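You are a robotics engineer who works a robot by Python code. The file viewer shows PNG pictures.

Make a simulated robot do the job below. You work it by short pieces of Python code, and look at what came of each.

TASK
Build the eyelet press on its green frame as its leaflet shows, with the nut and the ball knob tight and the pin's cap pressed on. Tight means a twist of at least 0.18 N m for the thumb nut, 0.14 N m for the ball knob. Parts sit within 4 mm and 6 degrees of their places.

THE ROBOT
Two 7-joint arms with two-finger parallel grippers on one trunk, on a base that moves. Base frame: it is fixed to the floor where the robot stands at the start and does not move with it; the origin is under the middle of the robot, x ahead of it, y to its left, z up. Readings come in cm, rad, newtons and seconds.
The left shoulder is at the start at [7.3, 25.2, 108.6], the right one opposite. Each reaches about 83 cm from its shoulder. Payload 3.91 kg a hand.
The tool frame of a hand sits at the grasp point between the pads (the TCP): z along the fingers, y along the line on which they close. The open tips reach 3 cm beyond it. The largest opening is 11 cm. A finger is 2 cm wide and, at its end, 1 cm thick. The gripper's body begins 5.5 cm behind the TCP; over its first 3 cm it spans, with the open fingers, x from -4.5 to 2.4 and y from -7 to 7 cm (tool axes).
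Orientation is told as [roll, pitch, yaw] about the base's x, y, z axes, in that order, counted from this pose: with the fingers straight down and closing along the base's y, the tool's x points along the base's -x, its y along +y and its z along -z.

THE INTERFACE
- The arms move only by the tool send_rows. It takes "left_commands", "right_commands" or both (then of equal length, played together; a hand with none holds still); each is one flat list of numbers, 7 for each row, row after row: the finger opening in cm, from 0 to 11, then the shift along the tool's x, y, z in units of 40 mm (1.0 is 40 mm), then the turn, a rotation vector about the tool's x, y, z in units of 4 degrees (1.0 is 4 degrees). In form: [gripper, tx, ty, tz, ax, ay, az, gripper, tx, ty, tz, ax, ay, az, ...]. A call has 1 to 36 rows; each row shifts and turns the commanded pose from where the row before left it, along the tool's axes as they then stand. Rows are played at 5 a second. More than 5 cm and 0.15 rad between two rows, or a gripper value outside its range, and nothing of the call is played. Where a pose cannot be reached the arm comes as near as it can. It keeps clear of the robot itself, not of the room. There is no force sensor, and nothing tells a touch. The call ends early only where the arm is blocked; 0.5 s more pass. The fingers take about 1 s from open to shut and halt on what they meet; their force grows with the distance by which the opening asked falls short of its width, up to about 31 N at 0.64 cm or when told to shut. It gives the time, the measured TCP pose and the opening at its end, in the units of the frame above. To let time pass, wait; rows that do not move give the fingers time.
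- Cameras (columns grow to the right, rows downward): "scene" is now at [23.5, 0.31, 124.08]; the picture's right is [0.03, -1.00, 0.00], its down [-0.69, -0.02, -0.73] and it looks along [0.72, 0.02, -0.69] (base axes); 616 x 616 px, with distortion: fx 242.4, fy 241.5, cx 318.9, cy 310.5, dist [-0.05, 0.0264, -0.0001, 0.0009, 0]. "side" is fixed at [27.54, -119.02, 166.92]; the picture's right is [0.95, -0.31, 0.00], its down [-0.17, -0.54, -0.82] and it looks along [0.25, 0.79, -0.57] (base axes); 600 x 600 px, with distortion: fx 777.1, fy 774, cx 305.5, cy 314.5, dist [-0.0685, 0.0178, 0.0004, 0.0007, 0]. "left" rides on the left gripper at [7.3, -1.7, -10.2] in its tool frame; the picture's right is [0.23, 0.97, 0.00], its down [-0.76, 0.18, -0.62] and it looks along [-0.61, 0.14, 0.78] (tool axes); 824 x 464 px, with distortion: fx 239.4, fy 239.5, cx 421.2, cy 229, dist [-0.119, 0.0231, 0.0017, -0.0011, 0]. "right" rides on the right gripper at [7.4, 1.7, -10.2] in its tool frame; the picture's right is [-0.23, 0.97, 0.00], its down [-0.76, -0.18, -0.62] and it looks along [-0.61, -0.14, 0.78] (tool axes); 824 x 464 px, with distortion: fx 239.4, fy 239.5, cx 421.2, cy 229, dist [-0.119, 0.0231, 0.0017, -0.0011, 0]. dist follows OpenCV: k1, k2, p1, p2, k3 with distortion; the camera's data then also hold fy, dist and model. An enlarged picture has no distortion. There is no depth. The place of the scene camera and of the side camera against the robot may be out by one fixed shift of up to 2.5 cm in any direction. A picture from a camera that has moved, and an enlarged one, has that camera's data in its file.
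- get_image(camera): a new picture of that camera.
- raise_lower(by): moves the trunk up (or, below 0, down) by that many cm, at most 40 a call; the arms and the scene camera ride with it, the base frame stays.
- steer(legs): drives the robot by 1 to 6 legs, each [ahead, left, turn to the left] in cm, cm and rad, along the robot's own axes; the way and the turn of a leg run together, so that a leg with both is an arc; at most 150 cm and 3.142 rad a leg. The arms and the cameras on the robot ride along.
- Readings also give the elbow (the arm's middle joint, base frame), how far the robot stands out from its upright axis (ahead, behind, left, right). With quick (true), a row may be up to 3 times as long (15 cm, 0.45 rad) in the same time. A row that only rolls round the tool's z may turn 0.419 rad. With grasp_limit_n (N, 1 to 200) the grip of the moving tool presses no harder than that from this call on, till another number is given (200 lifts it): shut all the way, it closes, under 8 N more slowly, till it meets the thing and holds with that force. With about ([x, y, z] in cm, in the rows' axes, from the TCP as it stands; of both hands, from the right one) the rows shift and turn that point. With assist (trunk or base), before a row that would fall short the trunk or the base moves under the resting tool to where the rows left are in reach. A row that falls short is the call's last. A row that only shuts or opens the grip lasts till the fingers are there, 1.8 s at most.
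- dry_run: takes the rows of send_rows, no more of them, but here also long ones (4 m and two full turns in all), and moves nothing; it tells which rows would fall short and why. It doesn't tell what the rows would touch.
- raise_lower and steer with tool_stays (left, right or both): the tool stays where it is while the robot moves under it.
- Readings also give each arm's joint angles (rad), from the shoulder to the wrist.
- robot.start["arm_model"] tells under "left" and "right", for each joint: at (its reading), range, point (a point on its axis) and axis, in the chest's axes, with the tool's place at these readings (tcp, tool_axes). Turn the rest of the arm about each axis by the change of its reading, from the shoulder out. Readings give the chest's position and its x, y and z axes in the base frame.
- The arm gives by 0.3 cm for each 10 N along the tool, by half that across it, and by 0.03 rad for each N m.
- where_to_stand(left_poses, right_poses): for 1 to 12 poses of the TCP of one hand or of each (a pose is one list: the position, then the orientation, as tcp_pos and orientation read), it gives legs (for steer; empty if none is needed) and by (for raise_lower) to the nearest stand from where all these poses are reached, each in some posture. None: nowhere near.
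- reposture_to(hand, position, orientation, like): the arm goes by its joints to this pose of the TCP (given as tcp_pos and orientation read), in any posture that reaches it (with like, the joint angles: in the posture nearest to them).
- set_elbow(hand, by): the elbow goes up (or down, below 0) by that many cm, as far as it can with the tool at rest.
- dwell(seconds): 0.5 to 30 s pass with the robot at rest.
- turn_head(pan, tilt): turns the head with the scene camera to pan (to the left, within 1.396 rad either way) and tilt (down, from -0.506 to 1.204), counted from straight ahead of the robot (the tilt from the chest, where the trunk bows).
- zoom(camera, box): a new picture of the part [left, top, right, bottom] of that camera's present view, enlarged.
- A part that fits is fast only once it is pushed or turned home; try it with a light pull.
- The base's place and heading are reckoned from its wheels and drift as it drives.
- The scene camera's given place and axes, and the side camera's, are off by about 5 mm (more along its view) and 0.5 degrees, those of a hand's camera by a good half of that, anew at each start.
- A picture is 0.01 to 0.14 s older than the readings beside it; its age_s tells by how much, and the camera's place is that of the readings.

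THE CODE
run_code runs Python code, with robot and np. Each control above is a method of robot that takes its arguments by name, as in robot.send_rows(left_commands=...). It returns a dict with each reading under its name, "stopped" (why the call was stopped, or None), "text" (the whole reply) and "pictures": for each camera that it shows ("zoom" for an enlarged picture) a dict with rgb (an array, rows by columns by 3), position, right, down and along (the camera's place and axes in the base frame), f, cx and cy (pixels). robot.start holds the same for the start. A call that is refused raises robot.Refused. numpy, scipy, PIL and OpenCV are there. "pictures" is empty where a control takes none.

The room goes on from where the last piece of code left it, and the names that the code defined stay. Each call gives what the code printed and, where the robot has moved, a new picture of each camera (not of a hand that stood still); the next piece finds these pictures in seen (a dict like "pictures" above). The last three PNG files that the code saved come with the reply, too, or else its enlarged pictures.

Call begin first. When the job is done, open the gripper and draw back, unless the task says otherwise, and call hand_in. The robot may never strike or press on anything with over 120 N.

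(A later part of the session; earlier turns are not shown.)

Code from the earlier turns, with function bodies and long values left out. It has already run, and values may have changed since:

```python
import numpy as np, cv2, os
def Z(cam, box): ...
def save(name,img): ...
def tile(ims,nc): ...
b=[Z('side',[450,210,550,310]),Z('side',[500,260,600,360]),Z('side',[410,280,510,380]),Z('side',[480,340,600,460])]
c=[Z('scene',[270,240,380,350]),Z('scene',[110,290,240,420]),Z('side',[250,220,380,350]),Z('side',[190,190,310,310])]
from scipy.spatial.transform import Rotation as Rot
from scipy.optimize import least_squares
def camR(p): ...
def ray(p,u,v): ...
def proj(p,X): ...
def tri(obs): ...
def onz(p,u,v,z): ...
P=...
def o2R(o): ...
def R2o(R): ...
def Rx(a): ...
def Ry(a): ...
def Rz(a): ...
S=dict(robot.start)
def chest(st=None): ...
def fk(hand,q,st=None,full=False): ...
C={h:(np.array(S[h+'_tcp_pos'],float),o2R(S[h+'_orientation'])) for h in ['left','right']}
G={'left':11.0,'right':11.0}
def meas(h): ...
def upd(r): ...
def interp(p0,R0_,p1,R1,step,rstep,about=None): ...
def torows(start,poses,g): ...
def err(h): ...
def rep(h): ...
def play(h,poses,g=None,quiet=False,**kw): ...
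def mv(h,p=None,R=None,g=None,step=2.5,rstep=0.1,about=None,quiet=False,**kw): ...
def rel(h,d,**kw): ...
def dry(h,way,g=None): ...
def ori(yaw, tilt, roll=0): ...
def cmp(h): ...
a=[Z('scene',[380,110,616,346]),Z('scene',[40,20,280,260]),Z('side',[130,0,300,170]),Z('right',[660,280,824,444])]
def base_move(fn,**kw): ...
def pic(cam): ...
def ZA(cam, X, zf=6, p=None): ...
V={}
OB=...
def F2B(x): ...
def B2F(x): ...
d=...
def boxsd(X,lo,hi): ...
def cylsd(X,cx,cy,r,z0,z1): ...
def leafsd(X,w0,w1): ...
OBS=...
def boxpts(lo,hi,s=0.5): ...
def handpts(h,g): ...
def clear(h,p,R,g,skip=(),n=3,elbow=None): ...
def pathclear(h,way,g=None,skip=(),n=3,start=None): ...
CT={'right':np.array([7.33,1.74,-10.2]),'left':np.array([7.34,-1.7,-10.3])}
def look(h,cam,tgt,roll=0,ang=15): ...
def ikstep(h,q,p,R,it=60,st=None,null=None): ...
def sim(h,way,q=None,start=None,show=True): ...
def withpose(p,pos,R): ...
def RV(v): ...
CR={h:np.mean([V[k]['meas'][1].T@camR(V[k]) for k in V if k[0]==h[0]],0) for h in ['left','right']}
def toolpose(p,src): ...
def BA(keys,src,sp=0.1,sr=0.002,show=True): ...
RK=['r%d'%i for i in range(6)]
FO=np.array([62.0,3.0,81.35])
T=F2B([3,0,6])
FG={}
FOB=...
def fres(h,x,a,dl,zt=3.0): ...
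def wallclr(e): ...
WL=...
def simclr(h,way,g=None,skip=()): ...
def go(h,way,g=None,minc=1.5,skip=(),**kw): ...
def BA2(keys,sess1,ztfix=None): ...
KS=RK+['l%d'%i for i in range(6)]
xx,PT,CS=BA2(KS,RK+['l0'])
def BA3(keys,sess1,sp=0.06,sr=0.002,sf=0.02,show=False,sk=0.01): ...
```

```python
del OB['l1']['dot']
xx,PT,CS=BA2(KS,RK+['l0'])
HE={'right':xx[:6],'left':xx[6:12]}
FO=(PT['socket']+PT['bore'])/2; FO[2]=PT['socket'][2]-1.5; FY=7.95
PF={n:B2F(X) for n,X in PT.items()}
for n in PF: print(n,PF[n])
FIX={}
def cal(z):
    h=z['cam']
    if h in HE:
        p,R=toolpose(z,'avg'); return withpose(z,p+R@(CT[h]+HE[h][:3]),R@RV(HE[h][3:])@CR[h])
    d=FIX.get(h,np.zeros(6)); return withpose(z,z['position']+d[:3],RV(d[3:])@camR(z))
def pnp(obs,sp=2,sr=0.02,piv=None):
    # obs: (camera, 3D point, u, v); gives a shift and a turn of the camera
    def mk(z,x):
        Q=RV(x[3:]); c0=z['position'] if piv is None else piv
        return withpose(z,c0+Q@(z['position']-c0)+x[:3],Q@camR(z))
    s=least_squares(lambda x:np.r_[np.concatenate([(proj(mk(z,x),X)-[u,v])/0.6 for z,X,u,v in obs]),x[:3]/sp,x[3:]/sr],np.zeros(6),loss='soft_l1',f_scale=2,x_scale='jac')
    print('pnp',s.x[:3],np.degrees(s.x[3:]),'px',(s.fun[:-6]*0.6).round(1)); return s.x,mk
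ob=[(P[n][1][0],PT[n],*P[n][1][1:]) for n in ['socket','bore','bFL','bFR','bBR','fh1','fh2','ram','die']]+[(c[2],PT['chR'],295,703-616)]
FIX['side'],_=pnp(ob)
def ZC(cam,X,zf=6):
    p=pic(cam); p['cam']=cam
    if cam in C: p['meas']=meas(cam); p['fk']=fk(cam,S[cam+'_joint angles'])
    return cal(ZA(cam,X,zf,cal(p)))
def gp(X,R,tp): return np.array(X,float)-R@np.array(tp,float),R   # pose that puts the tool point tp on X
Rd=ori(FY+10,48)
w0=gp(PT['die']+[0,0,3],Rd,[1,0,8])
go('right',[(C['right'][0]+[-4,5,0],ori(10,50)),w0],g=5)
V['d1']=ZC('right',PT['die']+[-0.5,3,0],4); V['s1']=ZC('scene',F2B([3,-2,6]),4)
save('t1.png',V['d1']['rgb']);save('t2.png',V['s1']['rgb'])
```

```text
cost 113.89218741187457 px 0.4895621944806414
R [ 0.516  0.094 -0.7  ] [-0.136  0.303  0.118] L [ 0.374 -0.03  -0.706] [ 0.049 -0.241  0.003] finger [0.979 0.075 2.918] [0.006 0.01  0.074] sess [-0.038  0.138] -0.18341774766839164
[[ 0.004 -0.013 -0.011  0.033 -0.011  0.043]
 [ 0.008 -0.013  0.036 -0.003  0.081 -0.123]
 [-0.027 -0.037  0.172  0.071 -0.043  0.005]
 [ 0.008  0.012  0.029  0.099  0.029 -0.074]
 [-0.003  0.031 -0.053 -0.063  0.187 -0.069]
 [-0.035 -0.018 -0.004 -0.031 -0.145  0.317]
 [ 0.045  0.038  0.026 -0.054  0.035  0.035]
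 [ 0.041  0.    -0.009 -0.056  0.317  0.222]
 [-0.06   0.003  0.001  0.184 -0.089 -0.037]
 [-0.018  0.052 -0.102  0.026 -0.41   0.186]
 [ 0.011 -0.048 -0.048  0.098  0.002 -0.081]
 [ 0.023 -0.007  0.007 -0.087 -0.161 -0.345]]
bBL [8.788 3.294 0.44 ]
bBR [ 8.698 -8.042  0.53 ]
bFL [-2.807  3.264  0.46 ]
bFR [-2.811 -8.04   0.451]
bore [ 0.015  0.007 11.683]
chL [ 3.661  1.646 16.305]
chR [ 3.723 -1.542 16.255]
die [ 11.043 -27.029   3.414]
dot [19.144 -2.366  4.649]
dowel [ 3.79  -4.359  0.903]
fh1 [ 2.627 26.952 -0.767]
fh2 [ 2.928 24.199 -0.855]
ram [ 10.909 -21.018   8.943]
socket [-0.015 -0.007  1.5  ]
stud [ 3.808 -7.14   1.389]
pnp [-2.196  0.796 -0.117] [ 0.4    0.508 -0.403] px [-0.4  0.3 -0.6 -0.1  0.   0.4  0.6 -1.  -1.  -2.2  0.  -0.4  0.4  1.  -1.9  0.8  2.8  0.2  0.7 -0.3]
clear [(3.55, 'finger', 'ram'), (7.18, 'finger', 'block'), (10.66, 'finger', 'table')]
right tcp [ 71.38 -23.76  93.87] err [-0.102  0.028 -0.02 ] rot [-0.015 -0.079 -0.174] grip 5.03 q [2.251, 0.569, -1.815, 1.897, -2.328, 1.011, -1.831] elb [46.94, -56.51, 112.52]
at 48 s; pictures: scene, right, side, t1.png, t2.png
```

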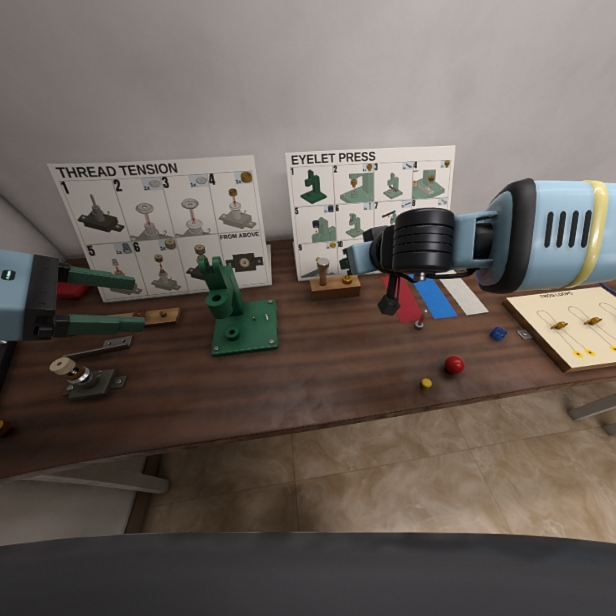

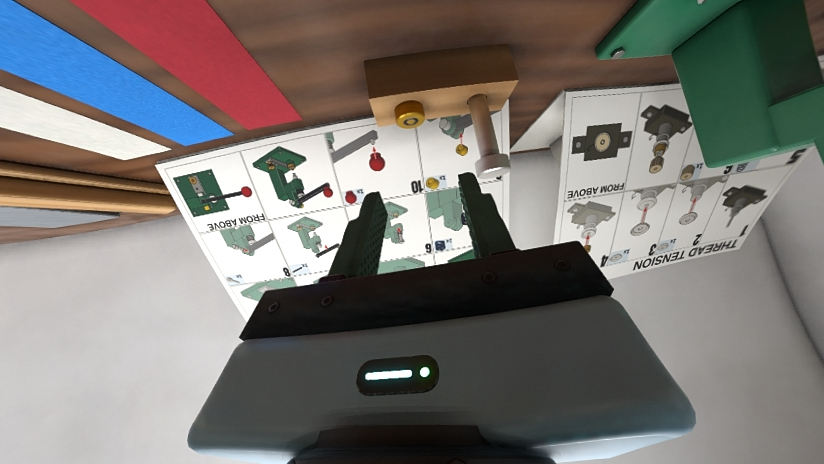

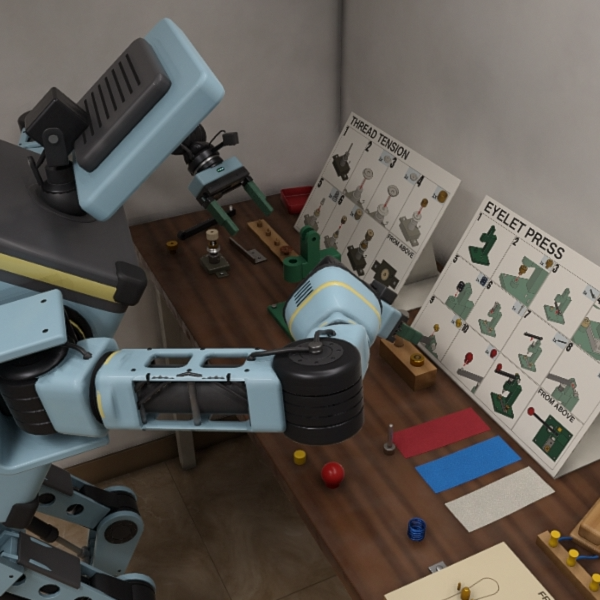

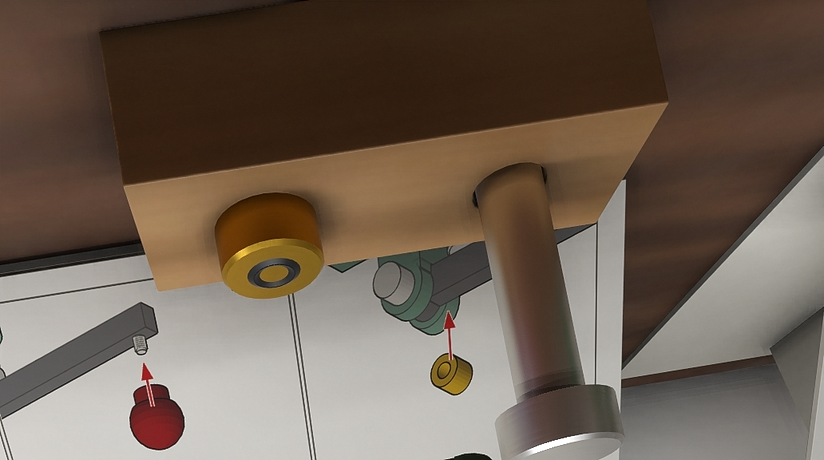

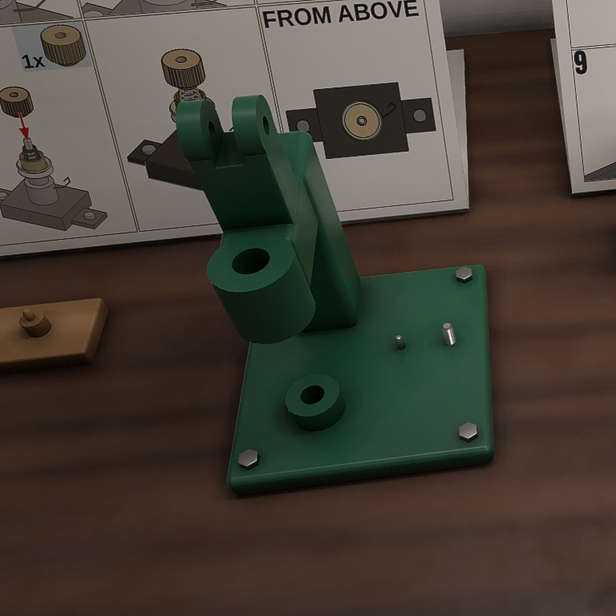

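```python
s1={'bFL':(248,458),'bFR':(468,430),'bBR':(463.5,273),'socket':(313,394.5),'bore':(250.5,260.5),'dot':(362,121),'chR':(266,124),'stud':(447.5,326),'dowel':(399.5,338)}
FIX['scene'],_=pnp([(V['s1'],PT[n],*uv) for n,uv in s1.items()])
EZ=np.array([0,0,1.])
def circ(cen,r,n=EZ,k=72):
    n=np.array(n,float)/np.linalg.norm(n); a=np.cross(n,[1,0,0] if abs(n[0])<0.9 else [0,1,0]); a/=np.linalg.norm(a); b=np.cross(n,a)
    t=np.linspace(0,2*np.pi,k+1)[:,None]; return np.array(cen,float)+r*(np.cos(t)*a+np.sin(t)*b)
def over(z,curves,gain=1.0,crop=None,up=1,cols=None):
    im=np.clip(255*(z['rgb']/255.)**(1/gain),0,255).astype(np.uint8); x0=y0=0
    if crop is not None:
        x0,y0,x1,y1=[int(v) for v in crop]; x0=max(x0,0);y0=max(y0,0); im=im[y0:y1,x0:x1]
    im=np.ascontiguousarray(cv2.resize(im,None,fx=up,fy=up,interpolation=cv2.INTER_CUBIC))
    cl=cols or [(255,0,255),(0,255,255),(255,255,0),(255,60,60),(80,120,255),(255,255,255)]
    for i,cv in enumerate(curves):
        uv=(np.atleast_2d(proj(z,cv))-[x0,y0]+0.5)*up-0.5
        if len(uv)==1: cv2.drawMarker(im,tuple(int(round(v)) for v in uv[0]),cl[i%len(cl)],cv2.MARKER_CROSS,9,1)
        elif len(uv)>30:
            for p_ in uv[::2]: cv2.circle(im,tuple(int(round(v*16)) for v in p_),12,cl[i%len(cl)],-1,cv2.LINE_AA,4)
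        else: cv2.polylines(im,[np.round(uv*16).astype(np.int32)],False,cl[i%len(cl)],1,cv2.LINE_AA,4)
    return im
def around(z,X,w,h=None):
    u,v=proj(z,X); h=h or w; return [u-w/2,v-h/2,u+w/2,v+h/2]
def sdc(z): z=dict(z); z['cam']='side'; return cal(z)
DIE,e=tri([(V['d1'],273.5,273),(CS['r0'],33.5,338),(CS['l5'],487,58),(CS['l0'],123.5,329),(sdc(d[3]),960-616,958-616)]); print(DIE,e,B2F(DIE))
print(onz(V['d1'],273.5,273,DIE[2]))
for uv,uv2 in [((124,185),(1076-616,1028-616)),((668,102),(0,0))][:0]: pass
print('block',B2F(tri([(V['d1'],124,185),(sdc(d[3]),947-616,1071-616)])[0]),B2F(tri([(V['d1'],668,102),(sdc(d[3]),737-616,852-616)])[0]))
DIE=onz(V['d1'],273.5,273,DIE[2])
a=over(V['d1'],[circ(DIE-[0,0,0.15],1.1),circ(DIE-[0,0,1.1],1.1)],1.3,around(V['d1'],DIE-[0,0,.5],200),3)
b=over(CS['r3'],[circ(PT['socket'],1.4),circ(PT['socket'],0.55),circ(PT['bore'],1.65),circ(PT['bore'],0.7),circ(PT['bore']-[0,0,3.4],1.65),circ(PT['socket']-[0,0,1.3],1.4),circ(PT['chR'],0.35,Rz(FY)[:,1])],1.3,[280,80,680,280],3)
save('t1.png',a);save('t2.png',b)
```

```text
pnp [-1.486  0.951  0.323] [-0.24 -0.03 -0.36] px [-0.  -0.6  0.7  0.4  0.5  0.  -0.9  0.   0.7 -0.3 -0.2  0.1 -0.7  0.4  0.   0.3 -0.2 -0.3]
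Traceback (most recent call last):
  File "code23", line 24, in <module>
    DIE,e=tri([(V['d1'],273.5,273),(CS['r0'],33.5,338),(CS['l5'],487,58),(CS['l0'],123.5,329),(sdc(d[3]),960-616,958-616)]); print(DIE,e,B2F(DIE))
                                                                                                   ~^^^
IndexError: index 3 is out of bounds for axis 0 with size 3
at 48 s; pictures: none, as the robot has not moved
```

```python
SD={'frame':sdc(P['socket'][1][0]),'left':sdc(P['fh1'][1][0]),'parts':sdc(P['cap'][1][0]),'block':sdc(P['die'][1][0])}
DIE,e=tri([(V['d1'],273.5,273),(CS['r0'],33.5,338),(CS['l5'],487,58),(CS['l0'],123.5,329),(SD['block'],960-616,958-616)]); print(DIE,e,B2F(DIE))
print(onz(V['d1'],273.5,273,DIE[2]))
print('block',B2F(tri([(V['d1'],124,185),(SD['block'],947-616,1071-616)])[0]),B2F(tri([(V['d1'],668,102),(SD['block'],737-616,852-616)])[0]))
DIE=onz(V['d1'],273.5,273,DIE[2])
a=over(V['d1'],[circ(DIE-[0,0,0.15],1.1),circ(DIE-[0,0,1.1],1.1)],1.3,around(V['d1'],DIE-[0,0,.5],200),3)
b=over(CS['r3'],[circ(PT['socket'],1.4),circ(PT['socket'],0.55),circ(PT['bore'],1.65),circ(PT['bore'],0.7),circ(PT['bore']-[0,0,3.4],1.65),circ(PT['socket']-[0,0,1.3],1.4),circ(PT['chR'],0.35,Rz(FY)[:,1])],1.3,[280,80,680,280],3)
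save('t1.png',a);save('t2.png',b)
```

```text
[ 76.518 -22.152  84.792] [0.074 0.028 0.063 0.007 0.09 ] [ 11.06  -27.021   3.412]
[ 76.52  -22.227  84.792]
block [  8.655 -30.057   2.295] [  8.73  -18.195   2.281]
at 48 s; pictures: t1.png, t2.png
```

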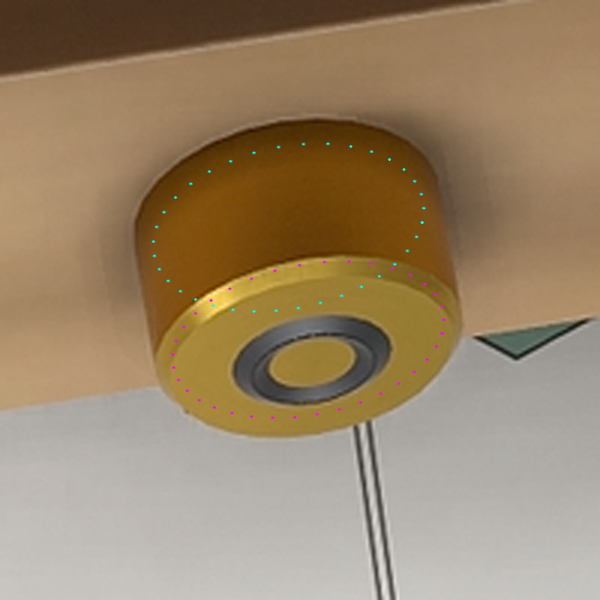

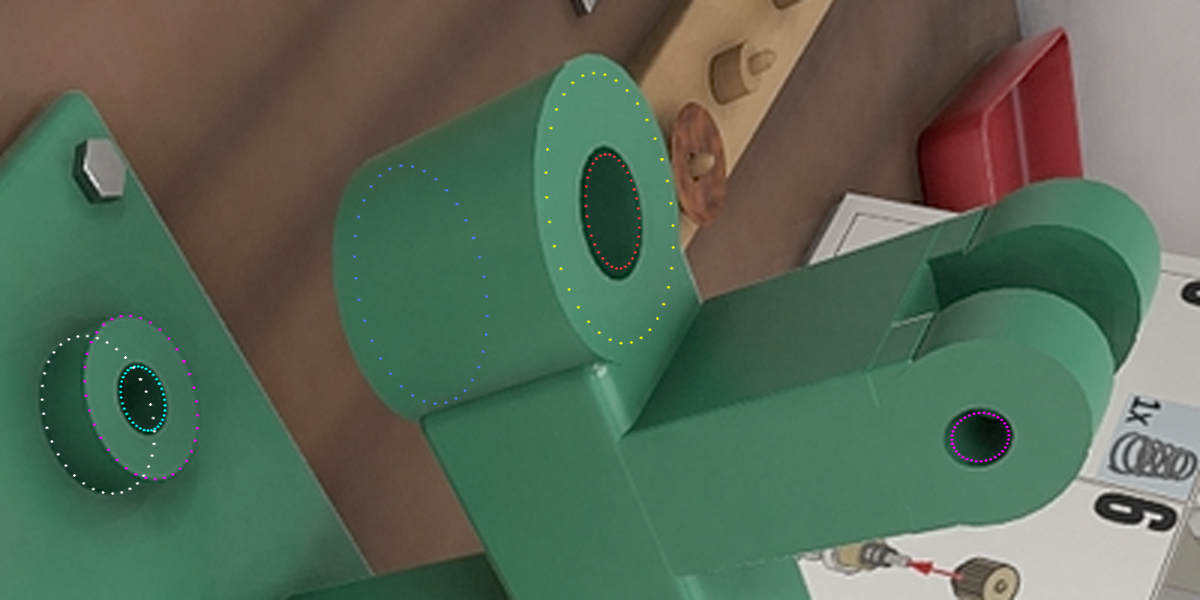

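```python
OBS['head']=lambda X:cylsd(X,0,0,1.9,8.1,11.7); OBS['arm']=lambda X:boxsd(X,[0,-1.6,8.1],[6,1.6,11.7]); OBS['clevis']=lambda X:boxsd(X,[2.3,-1.6,11.7],[5.1,1.6,17.7])
OBS['column']=lambda X:boxsd(X,[5.9,-1.8,0],[9.5,1.8,11.8]); OBS['block']=lambda X:boxsd(X,[8.65,-30.1,-1],[13.3,-18.1,2.3]); OBS['ram']=lambda X:cylsd(X,10.95,-21,1.3,0,9.0)
def best(h):
    p=pic(h); p['cam']=h; p['meas']=meas(h); p['fk']=fk(h,S[h+'_joint angles']); return toolpose(p,'avg')
def fine(h,p,R,n=2,tol=0.03,g=None):
    # go to the pose, and take out what the readings show to be left
    for i in range(n):
        bp,bR=best(h); e=p-bp; er=Rot.from_matrix(R@bR.T).as_rotvec()
        if np.linalg.norm(e)<tol and np.linalg.norm(er)<0.002: break
        mv(h,C[h][0]+e,RV(er)@C[h][1],g=g,step=1.0,quiet=True)
    bp,bR=best(h); print('fine',h,'left over',p-bp,np.degrees(Rot.from_matrix(R@bR.T).as_rotvec()))
Rd=ori(FY+10,50)
DG=DIE-[0,0,1.12-0.22]
w1=gp(DG+[0,0,1.5],Rd,[1,0,2.95+1.5]); w2=gp(DG+[0,0,0.5],Rd,[1,0,2.95])
go('right',[w1,w2],g=4.2,minc=0.3,step=1.5)
fine('right',*gp(DG,Rd,[1,0,2.95]))
V['d2']=ZC('right',DIE,5)
save('t1.png',over(V['d2'],[circ(DIE-[0,0,0.15],1.25),circ(DIE-[0,0,1.15],1.25),DIE],1.3))
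save('t2.png',ZC('side',DIE,6)['rgb'])
```

```text
clear [(0.68, 'finger', 'block'), (1.46, 'finger', 'ram'), (3.88, 'finger', 'table')]
right tcp [ 75.07 -22.66  87.  ] err [ 0.088  0.065 -0.054] rot [-0.133 -0.304 -0.108] grip 4.23 q [2.098, 0.485, -1.857, 1.714, -2.519, 0.894, -1.777] elb [48.21, -53.56, 108.08]
fine right left over [-0.007  0.096  0.037] [-0.273  0.045 -0.203]
at 51 s; pictures: scene, right, side, t1.png, t2.png
```

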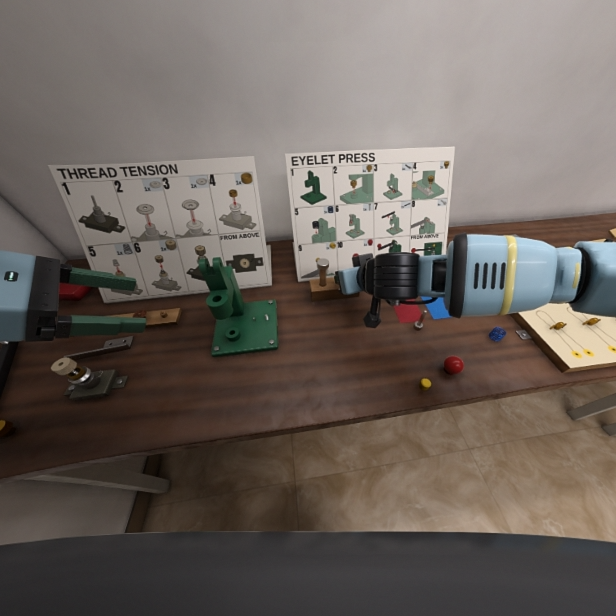

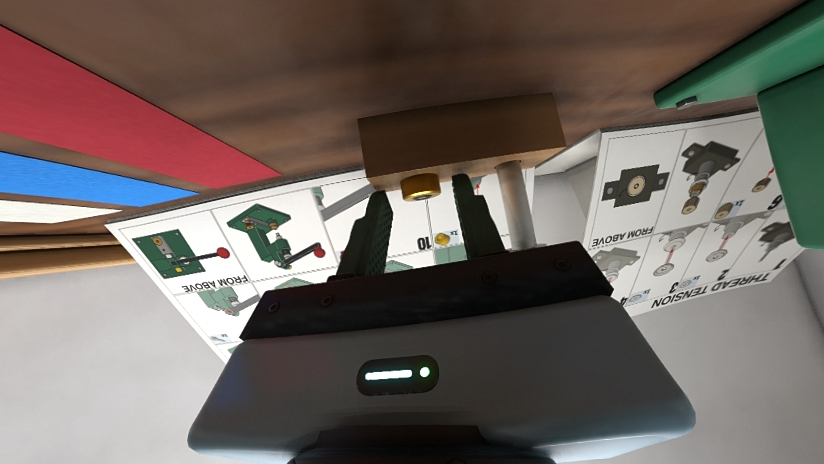

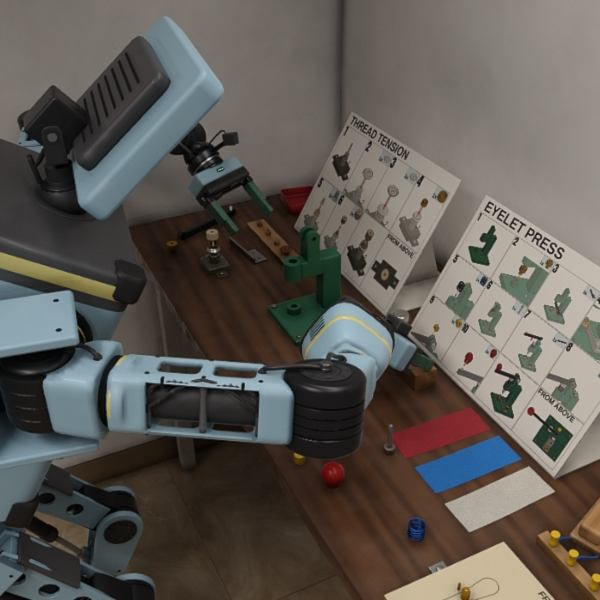

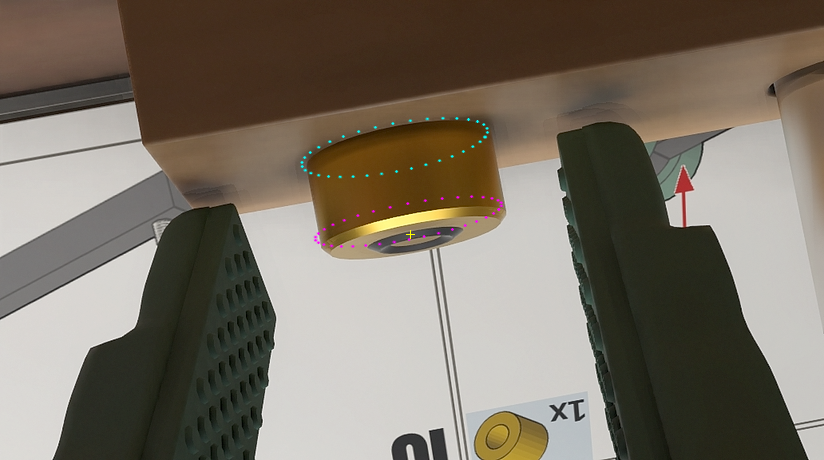

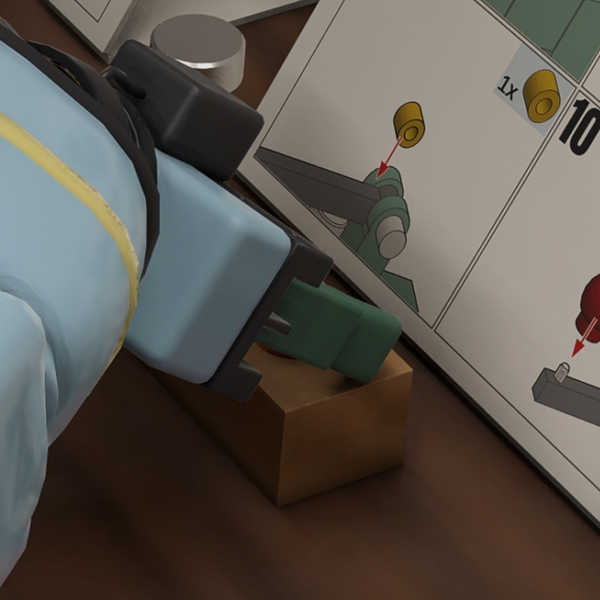

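```python
def grip(h,g,lim=None,n=1):
    kw={} if lim is None else {'grasp_limit_n':lim}
    r=play(h,[C[h]]*n,g,quiet=True,**kw); print('grip',h,S[h+'_grip_width'],'err',*err(h)); return r
rel('right',[0,0,0.04],quiet=True)
grip('right',0,20); 
V['d3']=ZC('right',DIE,5)
rel('right',[0,0,3.0],step=0.4)
V['d4']=ZC('right',DIE+[0,0,2],5)
save('t1.png',tile([over(V['d3'],[],1.3),over(V['d4'],[],1.3)],1))
```

```text
grip right 2.4 err [-0.039  0.163  0.139] [ 0.097 -0.097  0.131]
right tcp [ 75.24 -22.82  89.66] err [0.191 0.003 0.129] rot [ 0.097 -0.097  0.131] grip 2.4 q [2.143, 0.503, -1.841, 1.728, -2.449, 0.892, -1.824] elb [48.02, -54.38, 109.37]
at 55 s; pictures: scene, right, side, t1.png
```

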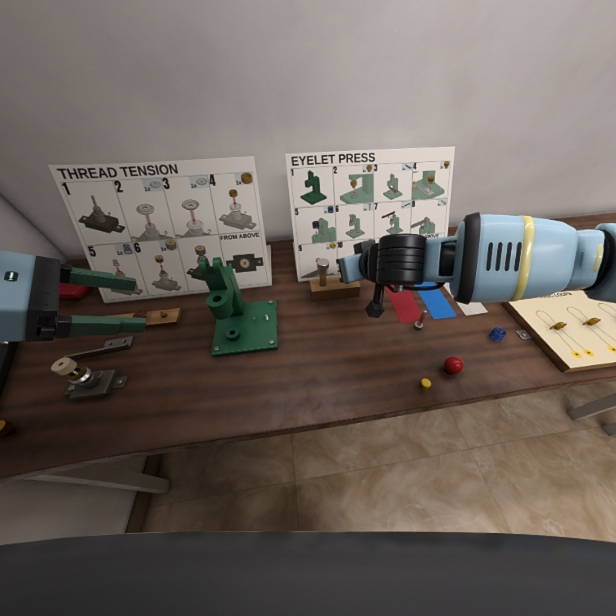

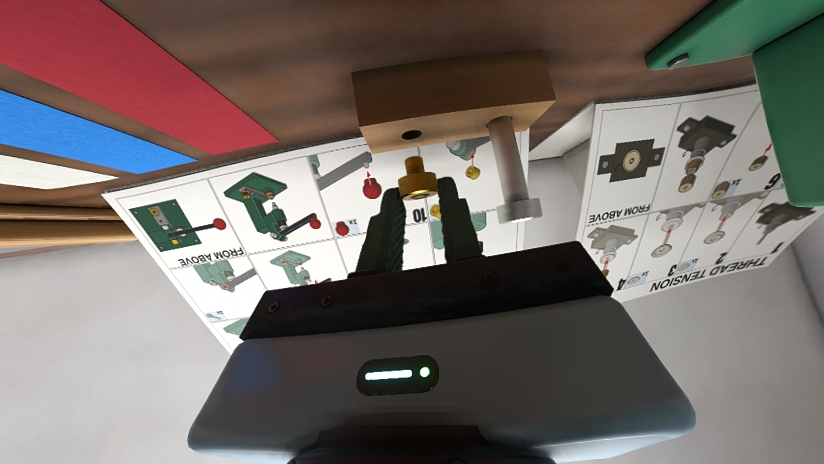

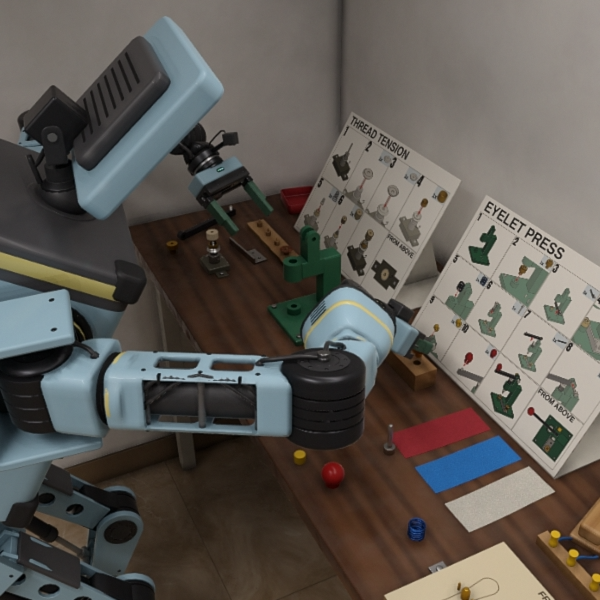

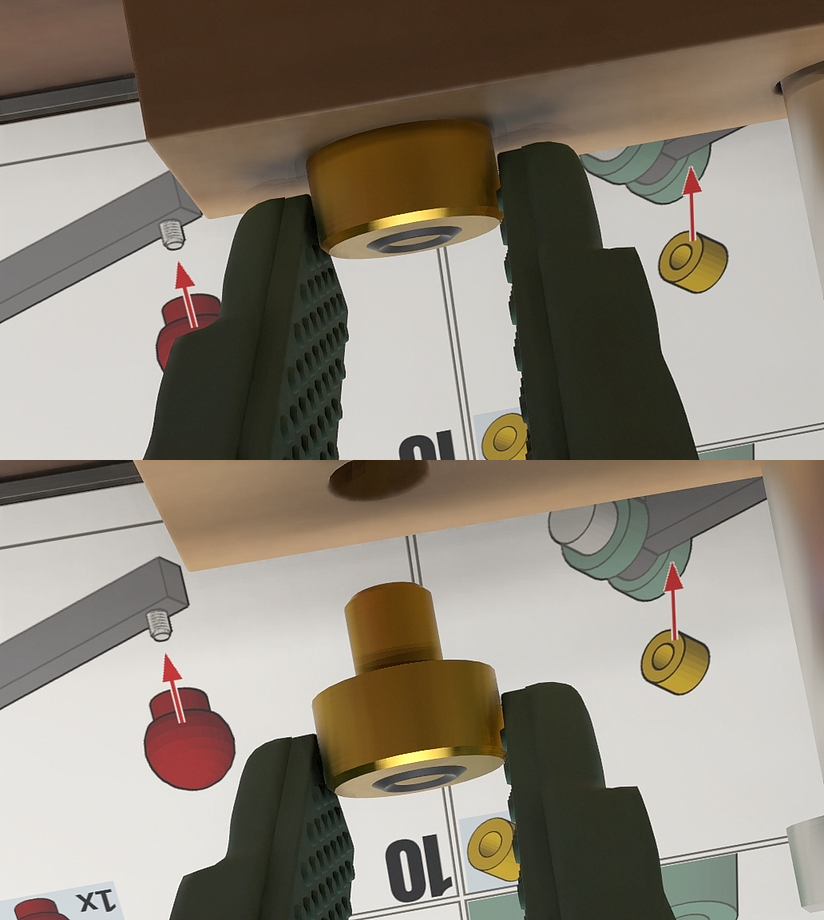

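```python
from scipy.spatial import cKDTree
def handclr(pl,gl,pr,gr):
    b=99
    for k,(X,r) in handpts('left',gl).items():
        t=cKDTree(X@pl[1].T+pl[0])
        for k2,(Y,r2) in handpts('right',gr).items():
            dd=t.query(Y@pr[1].T+pr[0])[0].min()-r-r2
            if dd<b: b=dd;w=(k,k2)
    return round(float(b),2),w
def tcam(z): return withpose(z,CT[z['cam']]+HE[z['cam']][:3],RV(HE[z['cam']][3:])@CR[z['cam']])   # the camera in tool axes
p3,R3=toolpose({**V['d3'],'position':pic('right')['position']},'meas')
ct=R3.T@(DIE-p3); at=R3.T@EZ; print(ct,at)
o,dd=ray(tcam(V['d4']),420.5,777-460); ct2=o+dd*((ct-o)@dd); print(ct2)
DT=ct2; DA=at.copy()
def diecurves(top,ax): return [circ(top-0.15*ax,1.22,ax),circ(top-1.2*ax,1.22,ax),circ(top-2.3*ax,0.56,ax),np.array([top+ax,top-3*ax])]
save('t1.png',over(tcam(V['d4']),diecurves(DT,DA),1.3,[260,80,560,380],3))
for yw in [20,35,50]:
    R=ori(FY+yw,50); w=gp(PT['socket']+[0,0,1.2+1.8],R,DT); w2=gp(PT['socket']+[0,0,1.2],R,DT)
    way=[(C['right'][0]+[-8,0,0],C['right'][1]),(w[0]+Rz(FY+yw)@[-7,0,1],R),w,w2]
    print(yw,simclr('right',way,2.4,skip=('socket',)),clear('right',*w,2.4,skip=('socket',)))
for cp,ang,roll in [([-16,15,13],5,0),([-12,19,14],5,0),([-12,19,16],5,-90),([-8,20,14],0,-60)]:
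    wl=look('left',F2B(cp),PT['socket'],roll,ang); print(cp,wl[0],simclr('left',[wl],9),handclr(wl,9,gp(PT['socket']+[0,0,3],ori(FY+35,50),DT),2.4))
```

```text
[ 0.44  -0.072  2.408] [-0.769  0.005 -0.639]
[0.308 0.022 2.345]
20 ([(0.48, 'finger', 'head'), (1.13, 'finger', 'arm'), (1.55, 'finger', 'plate'), (1.85, 'back', 'head')], 0.0, array([ 2.  , -0.1 , -1.81,  1.64, -2.59,  1.2 , -1.59])) [(0.48, 'finger', 'head'), (1.13, 'finger', 'arm'), (2.39, 'body', 'head')]
35 ([(0.48, 'finger', 'head'), (0.88, 'finger', 'arm'), (1.55, 'finger', 'plate'), (1.85, 'back', 'head')], 0.0, array([ 2.04, -0.  , -1.83,  1.68, -2.55,  0.94, -1.78])) [(0.48, 'finger', 'head'), (0.88, 'finger', 'arm'), (2.39, 'body', 'head')]
50 ([(0.48, 'finger', 'head'), (0.71, 'finger', 'arm'), (1.55, 'finger', 'plate'), (1.85, 'back', 'head')], 0.0, array([ 2.1 ,  0.06, -1.9 ,  1.66, -2.41,  0.63, -2.04])) [(0.48, 'finger', 'head'), (0.71, 'finger', 'arm'), (2.38, 'body', 'head')]
[-16, 15, 13] [55.204  9.822 94.997] ([(3.48, 'fore', 'wall'), (4.84, 'finger', 'head'), (5.01, 'finger', 'clevis'), (5.87, 'finger', 'arm')], 0.0, array([ 1.96,  1.52, -1.58,  2.5 , -2.28,  0.6 , -2.43])) (0.05, ('finger', 'body'))
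[-12, 19, 14] [56.771 11.675 95.686] ([(3.46, 'fore', 'wall'), (5.3, 'finger', 'clevis'), (5.67, 'finger', 'head'), (6.58, 'finger', 'arm')], 0.2048, array([ 1.94,  1.53, -1.51,  2.29, -1.48,  0.54, -3.  ])) (1.79, ('finger', 'body'))
[-12, 19, 16] [57.529 18.084 90.041] ([(0.55, 'body', 'tension'), (2.28, 'finger', 'tension'), (3.27, 'finger', 'table'), (3.29, 'fore', 'wall')], 0.0, array([ 1.91,  1.57, -1.66,  2.06, -0.87,  0.53, -2.54])) (9.78, ('finger', 'finger'))
[-8, 20, 14] [62.358 16.657 92.111] ([(3.45, 'fore', 'wall'), (3.91, 'finger', 'rack'), (4.48, 'body', 'tension'), (5.57, 'finger', 'table')], 0.1137, array([ 1.62,  1.41, -1.26,  1.89, -0.83,  0.67, -3.  ])) (8.92, ('finger', 'finger'))
at 55 s; pictures: t1.png
```

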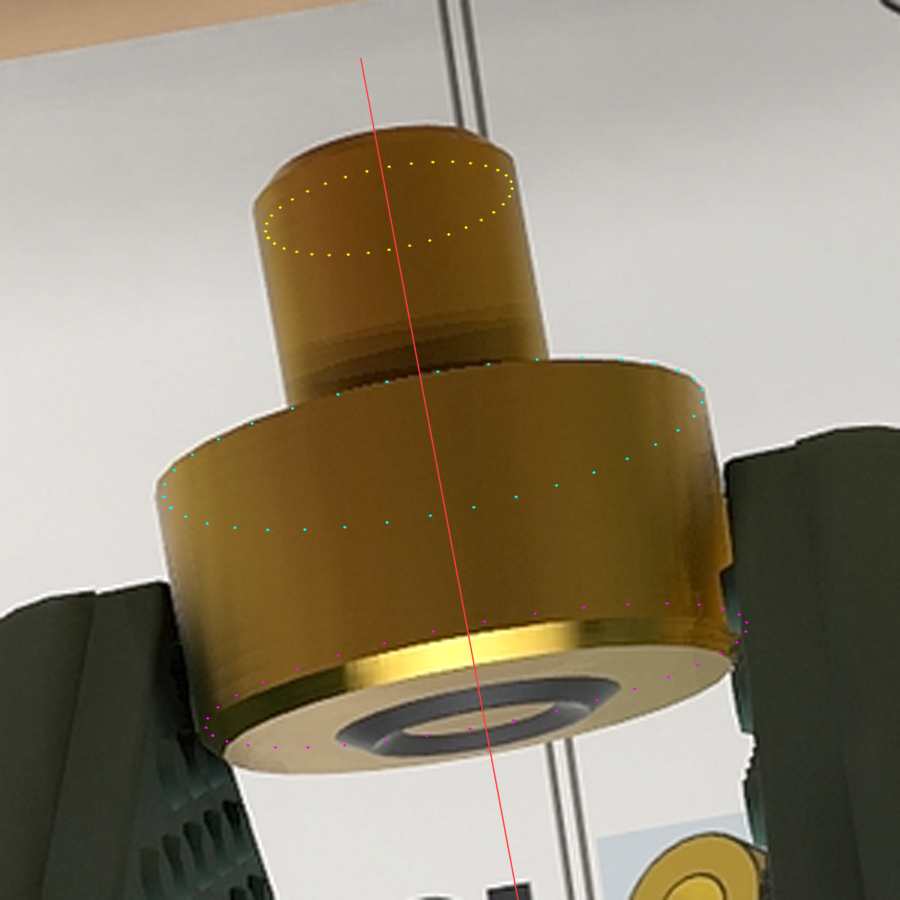

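```python
Rp=ori(FY+35,50)
hov=gp(PT['socket']+[0,0,1.2+1.25+0.35],Rp,DT)
for cp,ang,roll in [([-14,15,18],8,-80),([-13,16,19],5,-80),([-14,14,17],0,-70)]:
    wl=look('left',F2B(cp),PT['socket'],roll,ang); print(cp,wl[0],simclr('left',[wl],9),handclr(wl,9,hov,2.4))
wl=look('left',F2B([-14,15,18]),PT['socket'],-80,8)
go('left',[wl],g=9)
way=[(C['right'][0]+[-8,0,0],C['right'][1]),(hov[0]+Rz(FY+35)@[-6,0,0.6],Rp)]
go('right',way,g=0)
go('right',[hov],minc=0.4,step=1.0,skip=('socket',))
def two(X,zf=6,cams=('right','left','scene')): return {k:ZC(k,X,zf) for k in cams}
vv=two(PT['socket']+[0,0,1])
def show_die(vv):
    p,R=best('right'); top=p+R@DT; ax=R@DA
    print('die tip',B2F(top-2.45*ax),'axis',ax)
    cv=diecurves(top,ax)+[circ(PT['socket'],0.61),circ(PT['socket'],1.4)]
    save('t1.png',tile([over(vv[k],cv,1.4,around(vv[k],PT['socket']+[0,0,1],s),600/s) for k,s in [('right',400),('left',240),('scene',150)]],3))
show_die(vv)
```

```text
[-14, 15, 18] [56.161 15.441 91.832] ([(3.44, 'fore', 'wall'), (3.89, 'body', 'tension'), (4.53, 'finger', 'tension'), (5.17, 'finger', 'table')], 0.0, array([ 1.94,  1.58, -1.58,  2.24, -1.42,  0.58, -1.97])) (7.17, ('finger', 'body'))
[-13, 16, 19] [57.06  16.544 92.898] ([(3.45, 'fore', 'wall'), (4.51, 'body', 'tension'), (4.63, 'finger', 'tension'), (6.24, 'finger', 'table')], 0.0, array([ 1.96,  1.57, -1.55,  2.19, -1.36,  0.65, -2.05])) (8.53, ('finger', 'body'))
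[-14, 14, 17] [57.453 15.744 92.748] ([(3.45, 'fore', 'wall'), (5.1, 'body', 'tension'), (5.24, 'finger', 'tension'), (5.75, 'finger', 'head')], 0.0, array([ 1.94,  1.58, -1.57,  2.3 , -1.83,  0.55, -1.74])) (8.09, ('finger', 'body'))
clear [(3.44, 'fore', 'wall'), (3.89, 'body', 'tension'), (4.53, 'finger', 'tension')]
left tcp [56.19 15.48 91.65] err [ 0.029  0.039 -0.182] rot [ 0.142 -0.269 -0.16 ] grip 9.02 q [1.873, 1.576, -1.522, 2.234, -1.417, 0.574, -1.981] elb [21.0, 43.38, 108.67]
clear [(3.16, 'finger', 'block'), (3.49, 'finger', 'ram'), (3.77, 'finger', 'plate')]
right tcp [56.4  -2.15 87.81] err [ 0.135 -0.028 -0.213] rot [-0.095 -0.115 -0.039] grip 2.4 q [2.086, 0.112, -1.82, 1.953, -2.578, 1.068, -1.703] elb [50.77, -41.53, 107.29]
NOT MOVED [(0.39, 'finger', 'head'), (1.07, 'finger', 'arm'), (2.39, 'body', 'head'), (2.66, 'back', 'head')] 0.0 [ 2.08  0.   -1.81  1.7  -2.51  0.95 -1.8 ] every row is in reach
Traceback (most recent call last):
  File "code28", line 10, in <module>
    go('right',[hov],minc=0.4,step=1.0,skip=('socket',))
    ~~^^^^^^^^^^^^^^^^^^^^^^^^^^^^^^^^^^^^^^^^^^^^^^^^^^
  File "code19", line 17, in go
    print('NOT MOVED',cl,worst,q,t); raise RuntimeError('not moved')
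                                     ^^^^^^^^^^^^^^^^^^^^^^^^^^^^^^^
RuntimeError: not moved
at 61 s; pictures: scene, right, left, side
```

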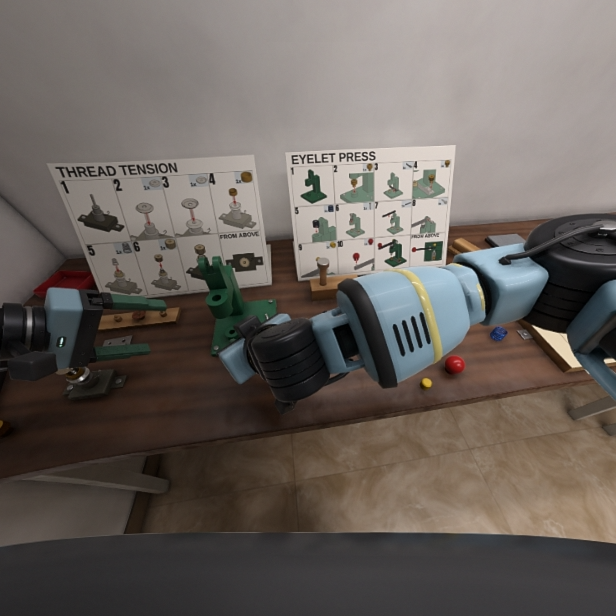

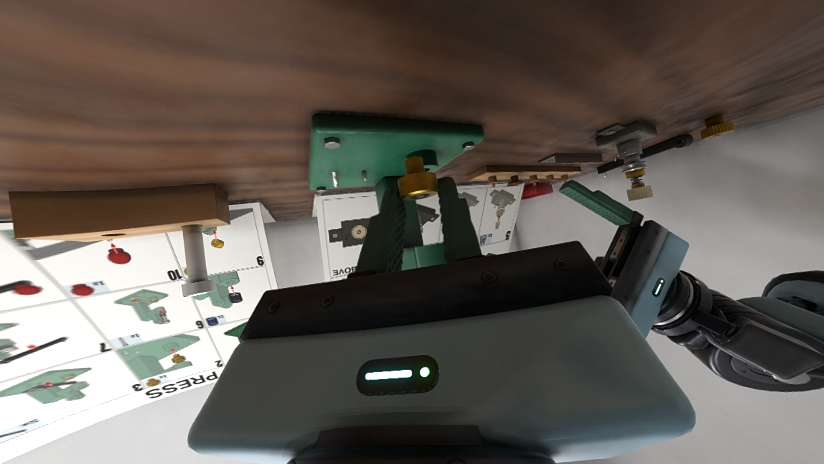

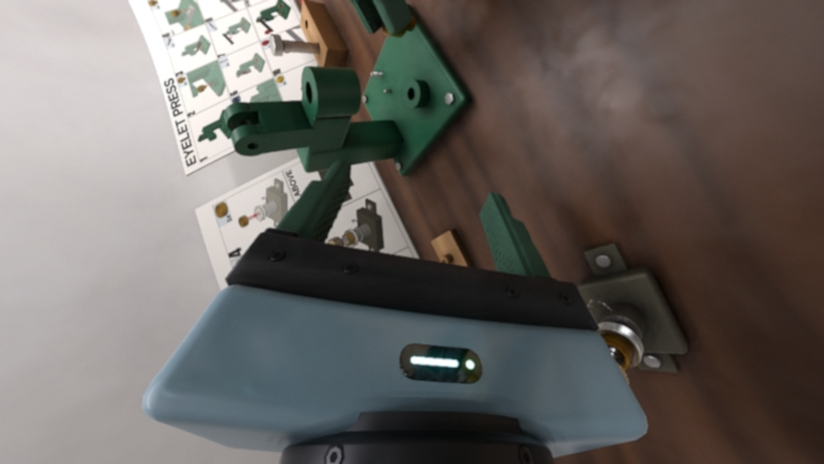

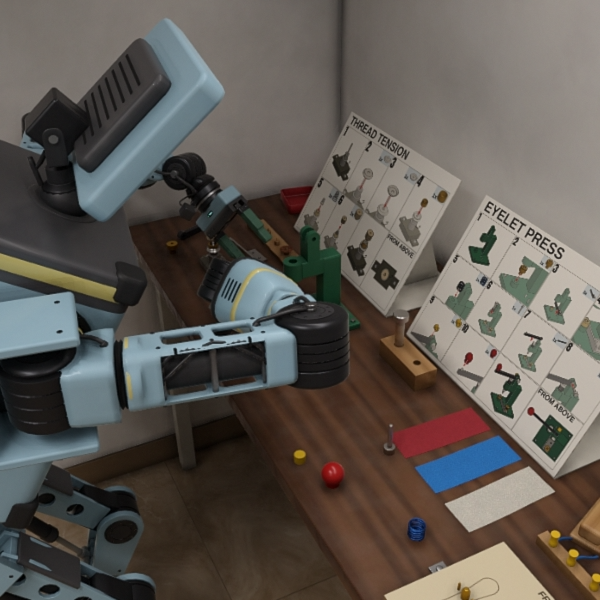

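```python
_simclr=simclr
def simclr(h,way,g=None,skip=()):
    g=G[h] if g is None else g
    if g<=G[h]: g=max(g,S[h+'_grip_width'])
    return _simclr(h,way,g,skip)
go('right',[(hov[0]+Rz(FY+35)@[-3.5,0,0.15],Rp),(hov[0]+[0,0,0.15],Rp)],minc=0.4,step=1.0,skip=('socket',))
def two(X,zf=6,cams=('right','left')): return {k:ZC(k,X,zf) for k in cams}
vv=two(PT['socket']+[0,0,1])
def show_die(vv):
    p,R=best('right'); top=p+R@DT; ax=R@DA
    print('die tip',B2F(top-2.45*ax),'axis',ax)
    cv=diecurves(top,ax)+[circ(PT['socket'],0.61),circ(PT['socket'],1.4)]
    save('t1.png',tile([over(vv[k],cv,1.5,around(vv[k],PT['socket']+[0,0,0.8],s),800/s) for k,s in [('right',400),('left',200)]],2))
show_die(vv)
```

```text
clear [(0.52, 'finger', 'head'), (0.92, 'finger', 'arm'), (2.39, 'body', 'head')]
right tcp [60.62  1.91 87.64] err [-0.037 -0.057  0.067] rot [-0.041 -0.064  0.049] grip 2.4 q [2.08, 0.003, -1.81, 1.703, -2.505, 0.953, -1.801] elb [50.92, -38.12, 107.03]
die tip [-0.057 -0.065  2.099] axis [-0.002  0.008  1.   ]
at 63 s; pictures: scene, right, side, t1.png
```

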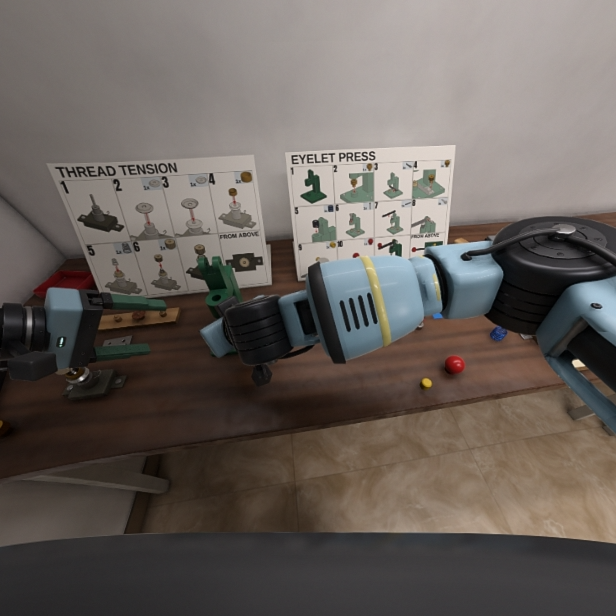

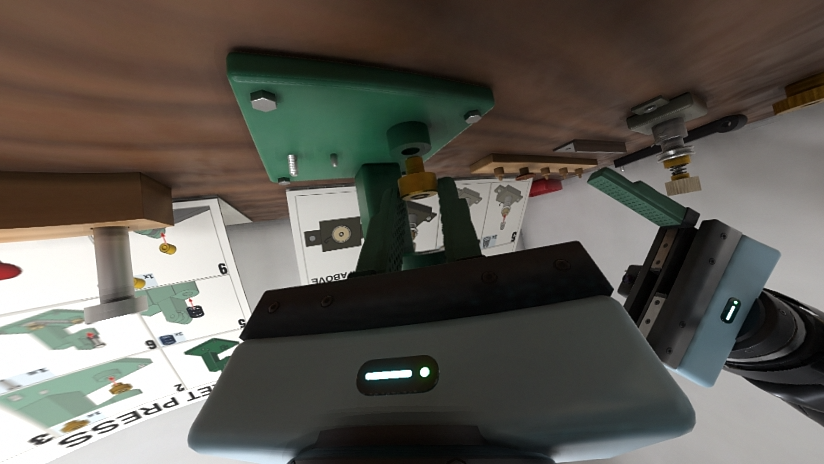

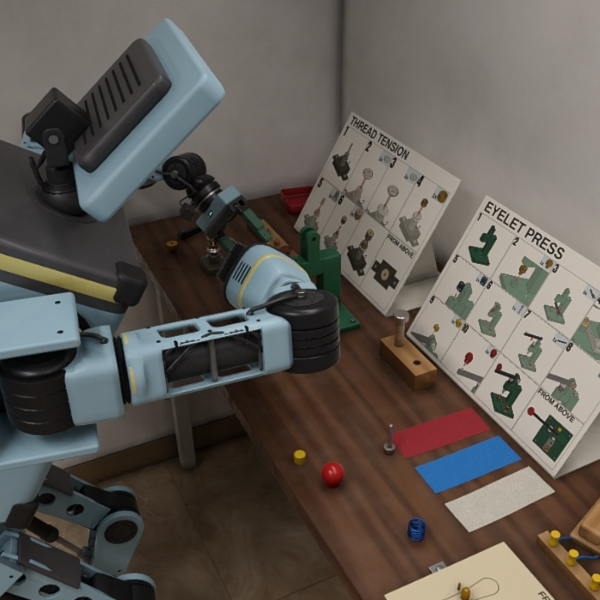

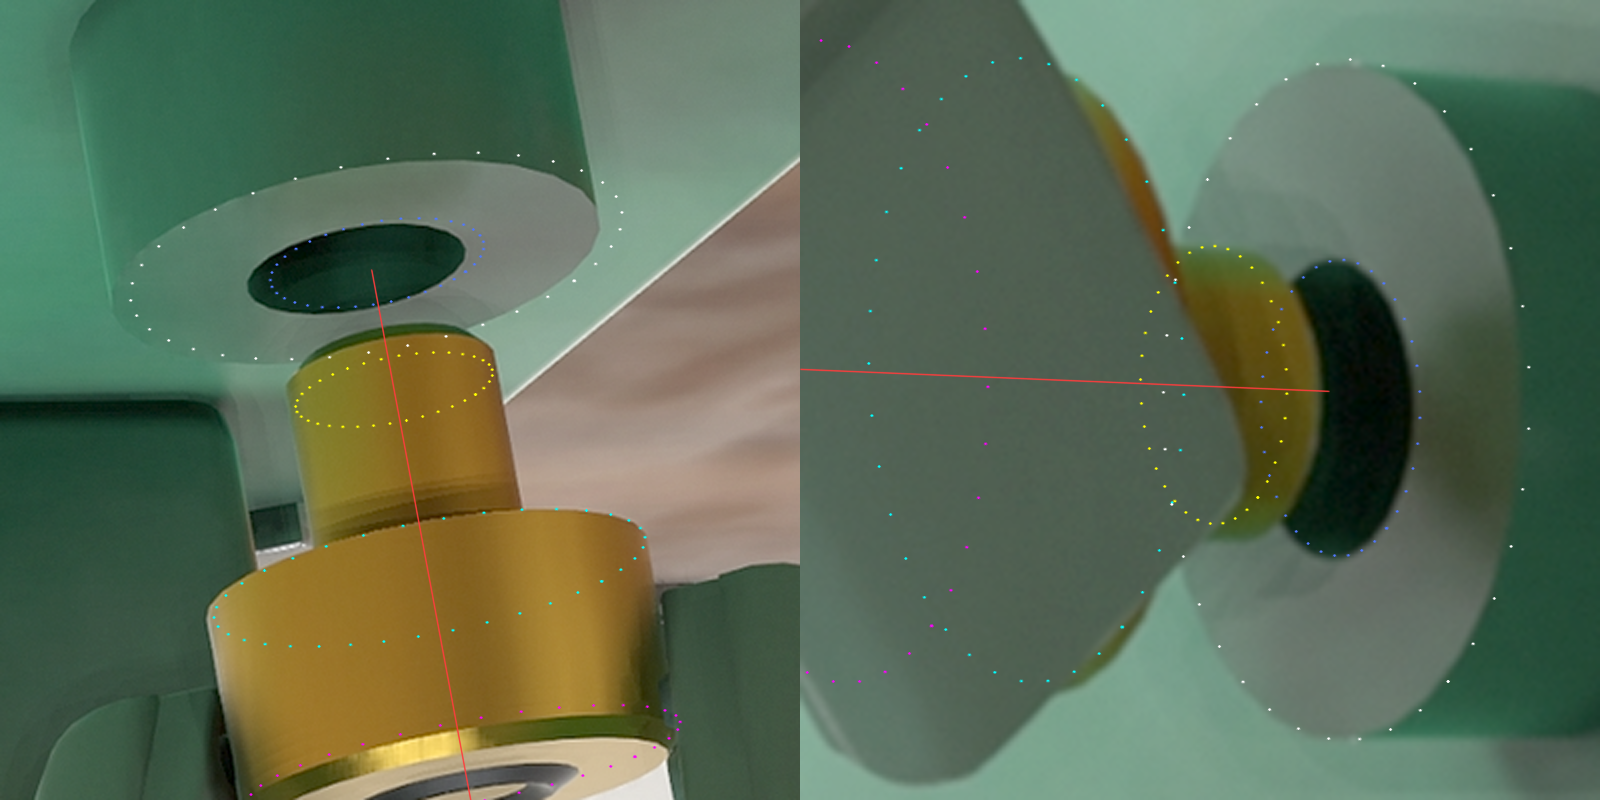

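```python
def hdir(z,X,dx,dy):
    # level move of X that shifts its picture by dx, dy (least norm)
    J=np.stack([(proj(z,X+e*0.01)-proj(z,X))/0.01 for e in np.eye(3)],1); return J
Jr=hdir(vv['right'],PT['socket'],0,0); Jl=hdir(vv['left'],PT['socket'],0,0)
nr=np.array([Jr[1,2],-Jr[0,2]]);nr/=np.linalg.norm(nr); nl=np.array([Jl[1,2],-Jl[0,2]]); nl/=np.linalg.norm(nl)
dxy=np.linalg.solve(np.stack([nr@Jr[:,:2],nl@Jl[:,:2]]),[nr@[-6.5,1.2],nl@[0,2.4]]); print(dxy)
rel('right',[dxy[0],dxy[1],-0.42],step=0.2)
vv=two(PT['socket']+[0,0,1]); show_die(vv)
```

```text
[ 0.094 -0.024]
right tcp [60.75  1.88 87.09] err [-0.001 -0.063 -0.063] rot [-0.041 -0.064  0.049] grip 2.4 q [2.07, 0.002, -1.817, 1.696, -2.515, 0.946, -1.799] elb [51.01, -38.0, 106.85]
die tip [ 0.062 -0.084  1.507] axis [-0.001  0.008  1.   ]
at 64 s; pictures: scene, right, side, t1.png
```

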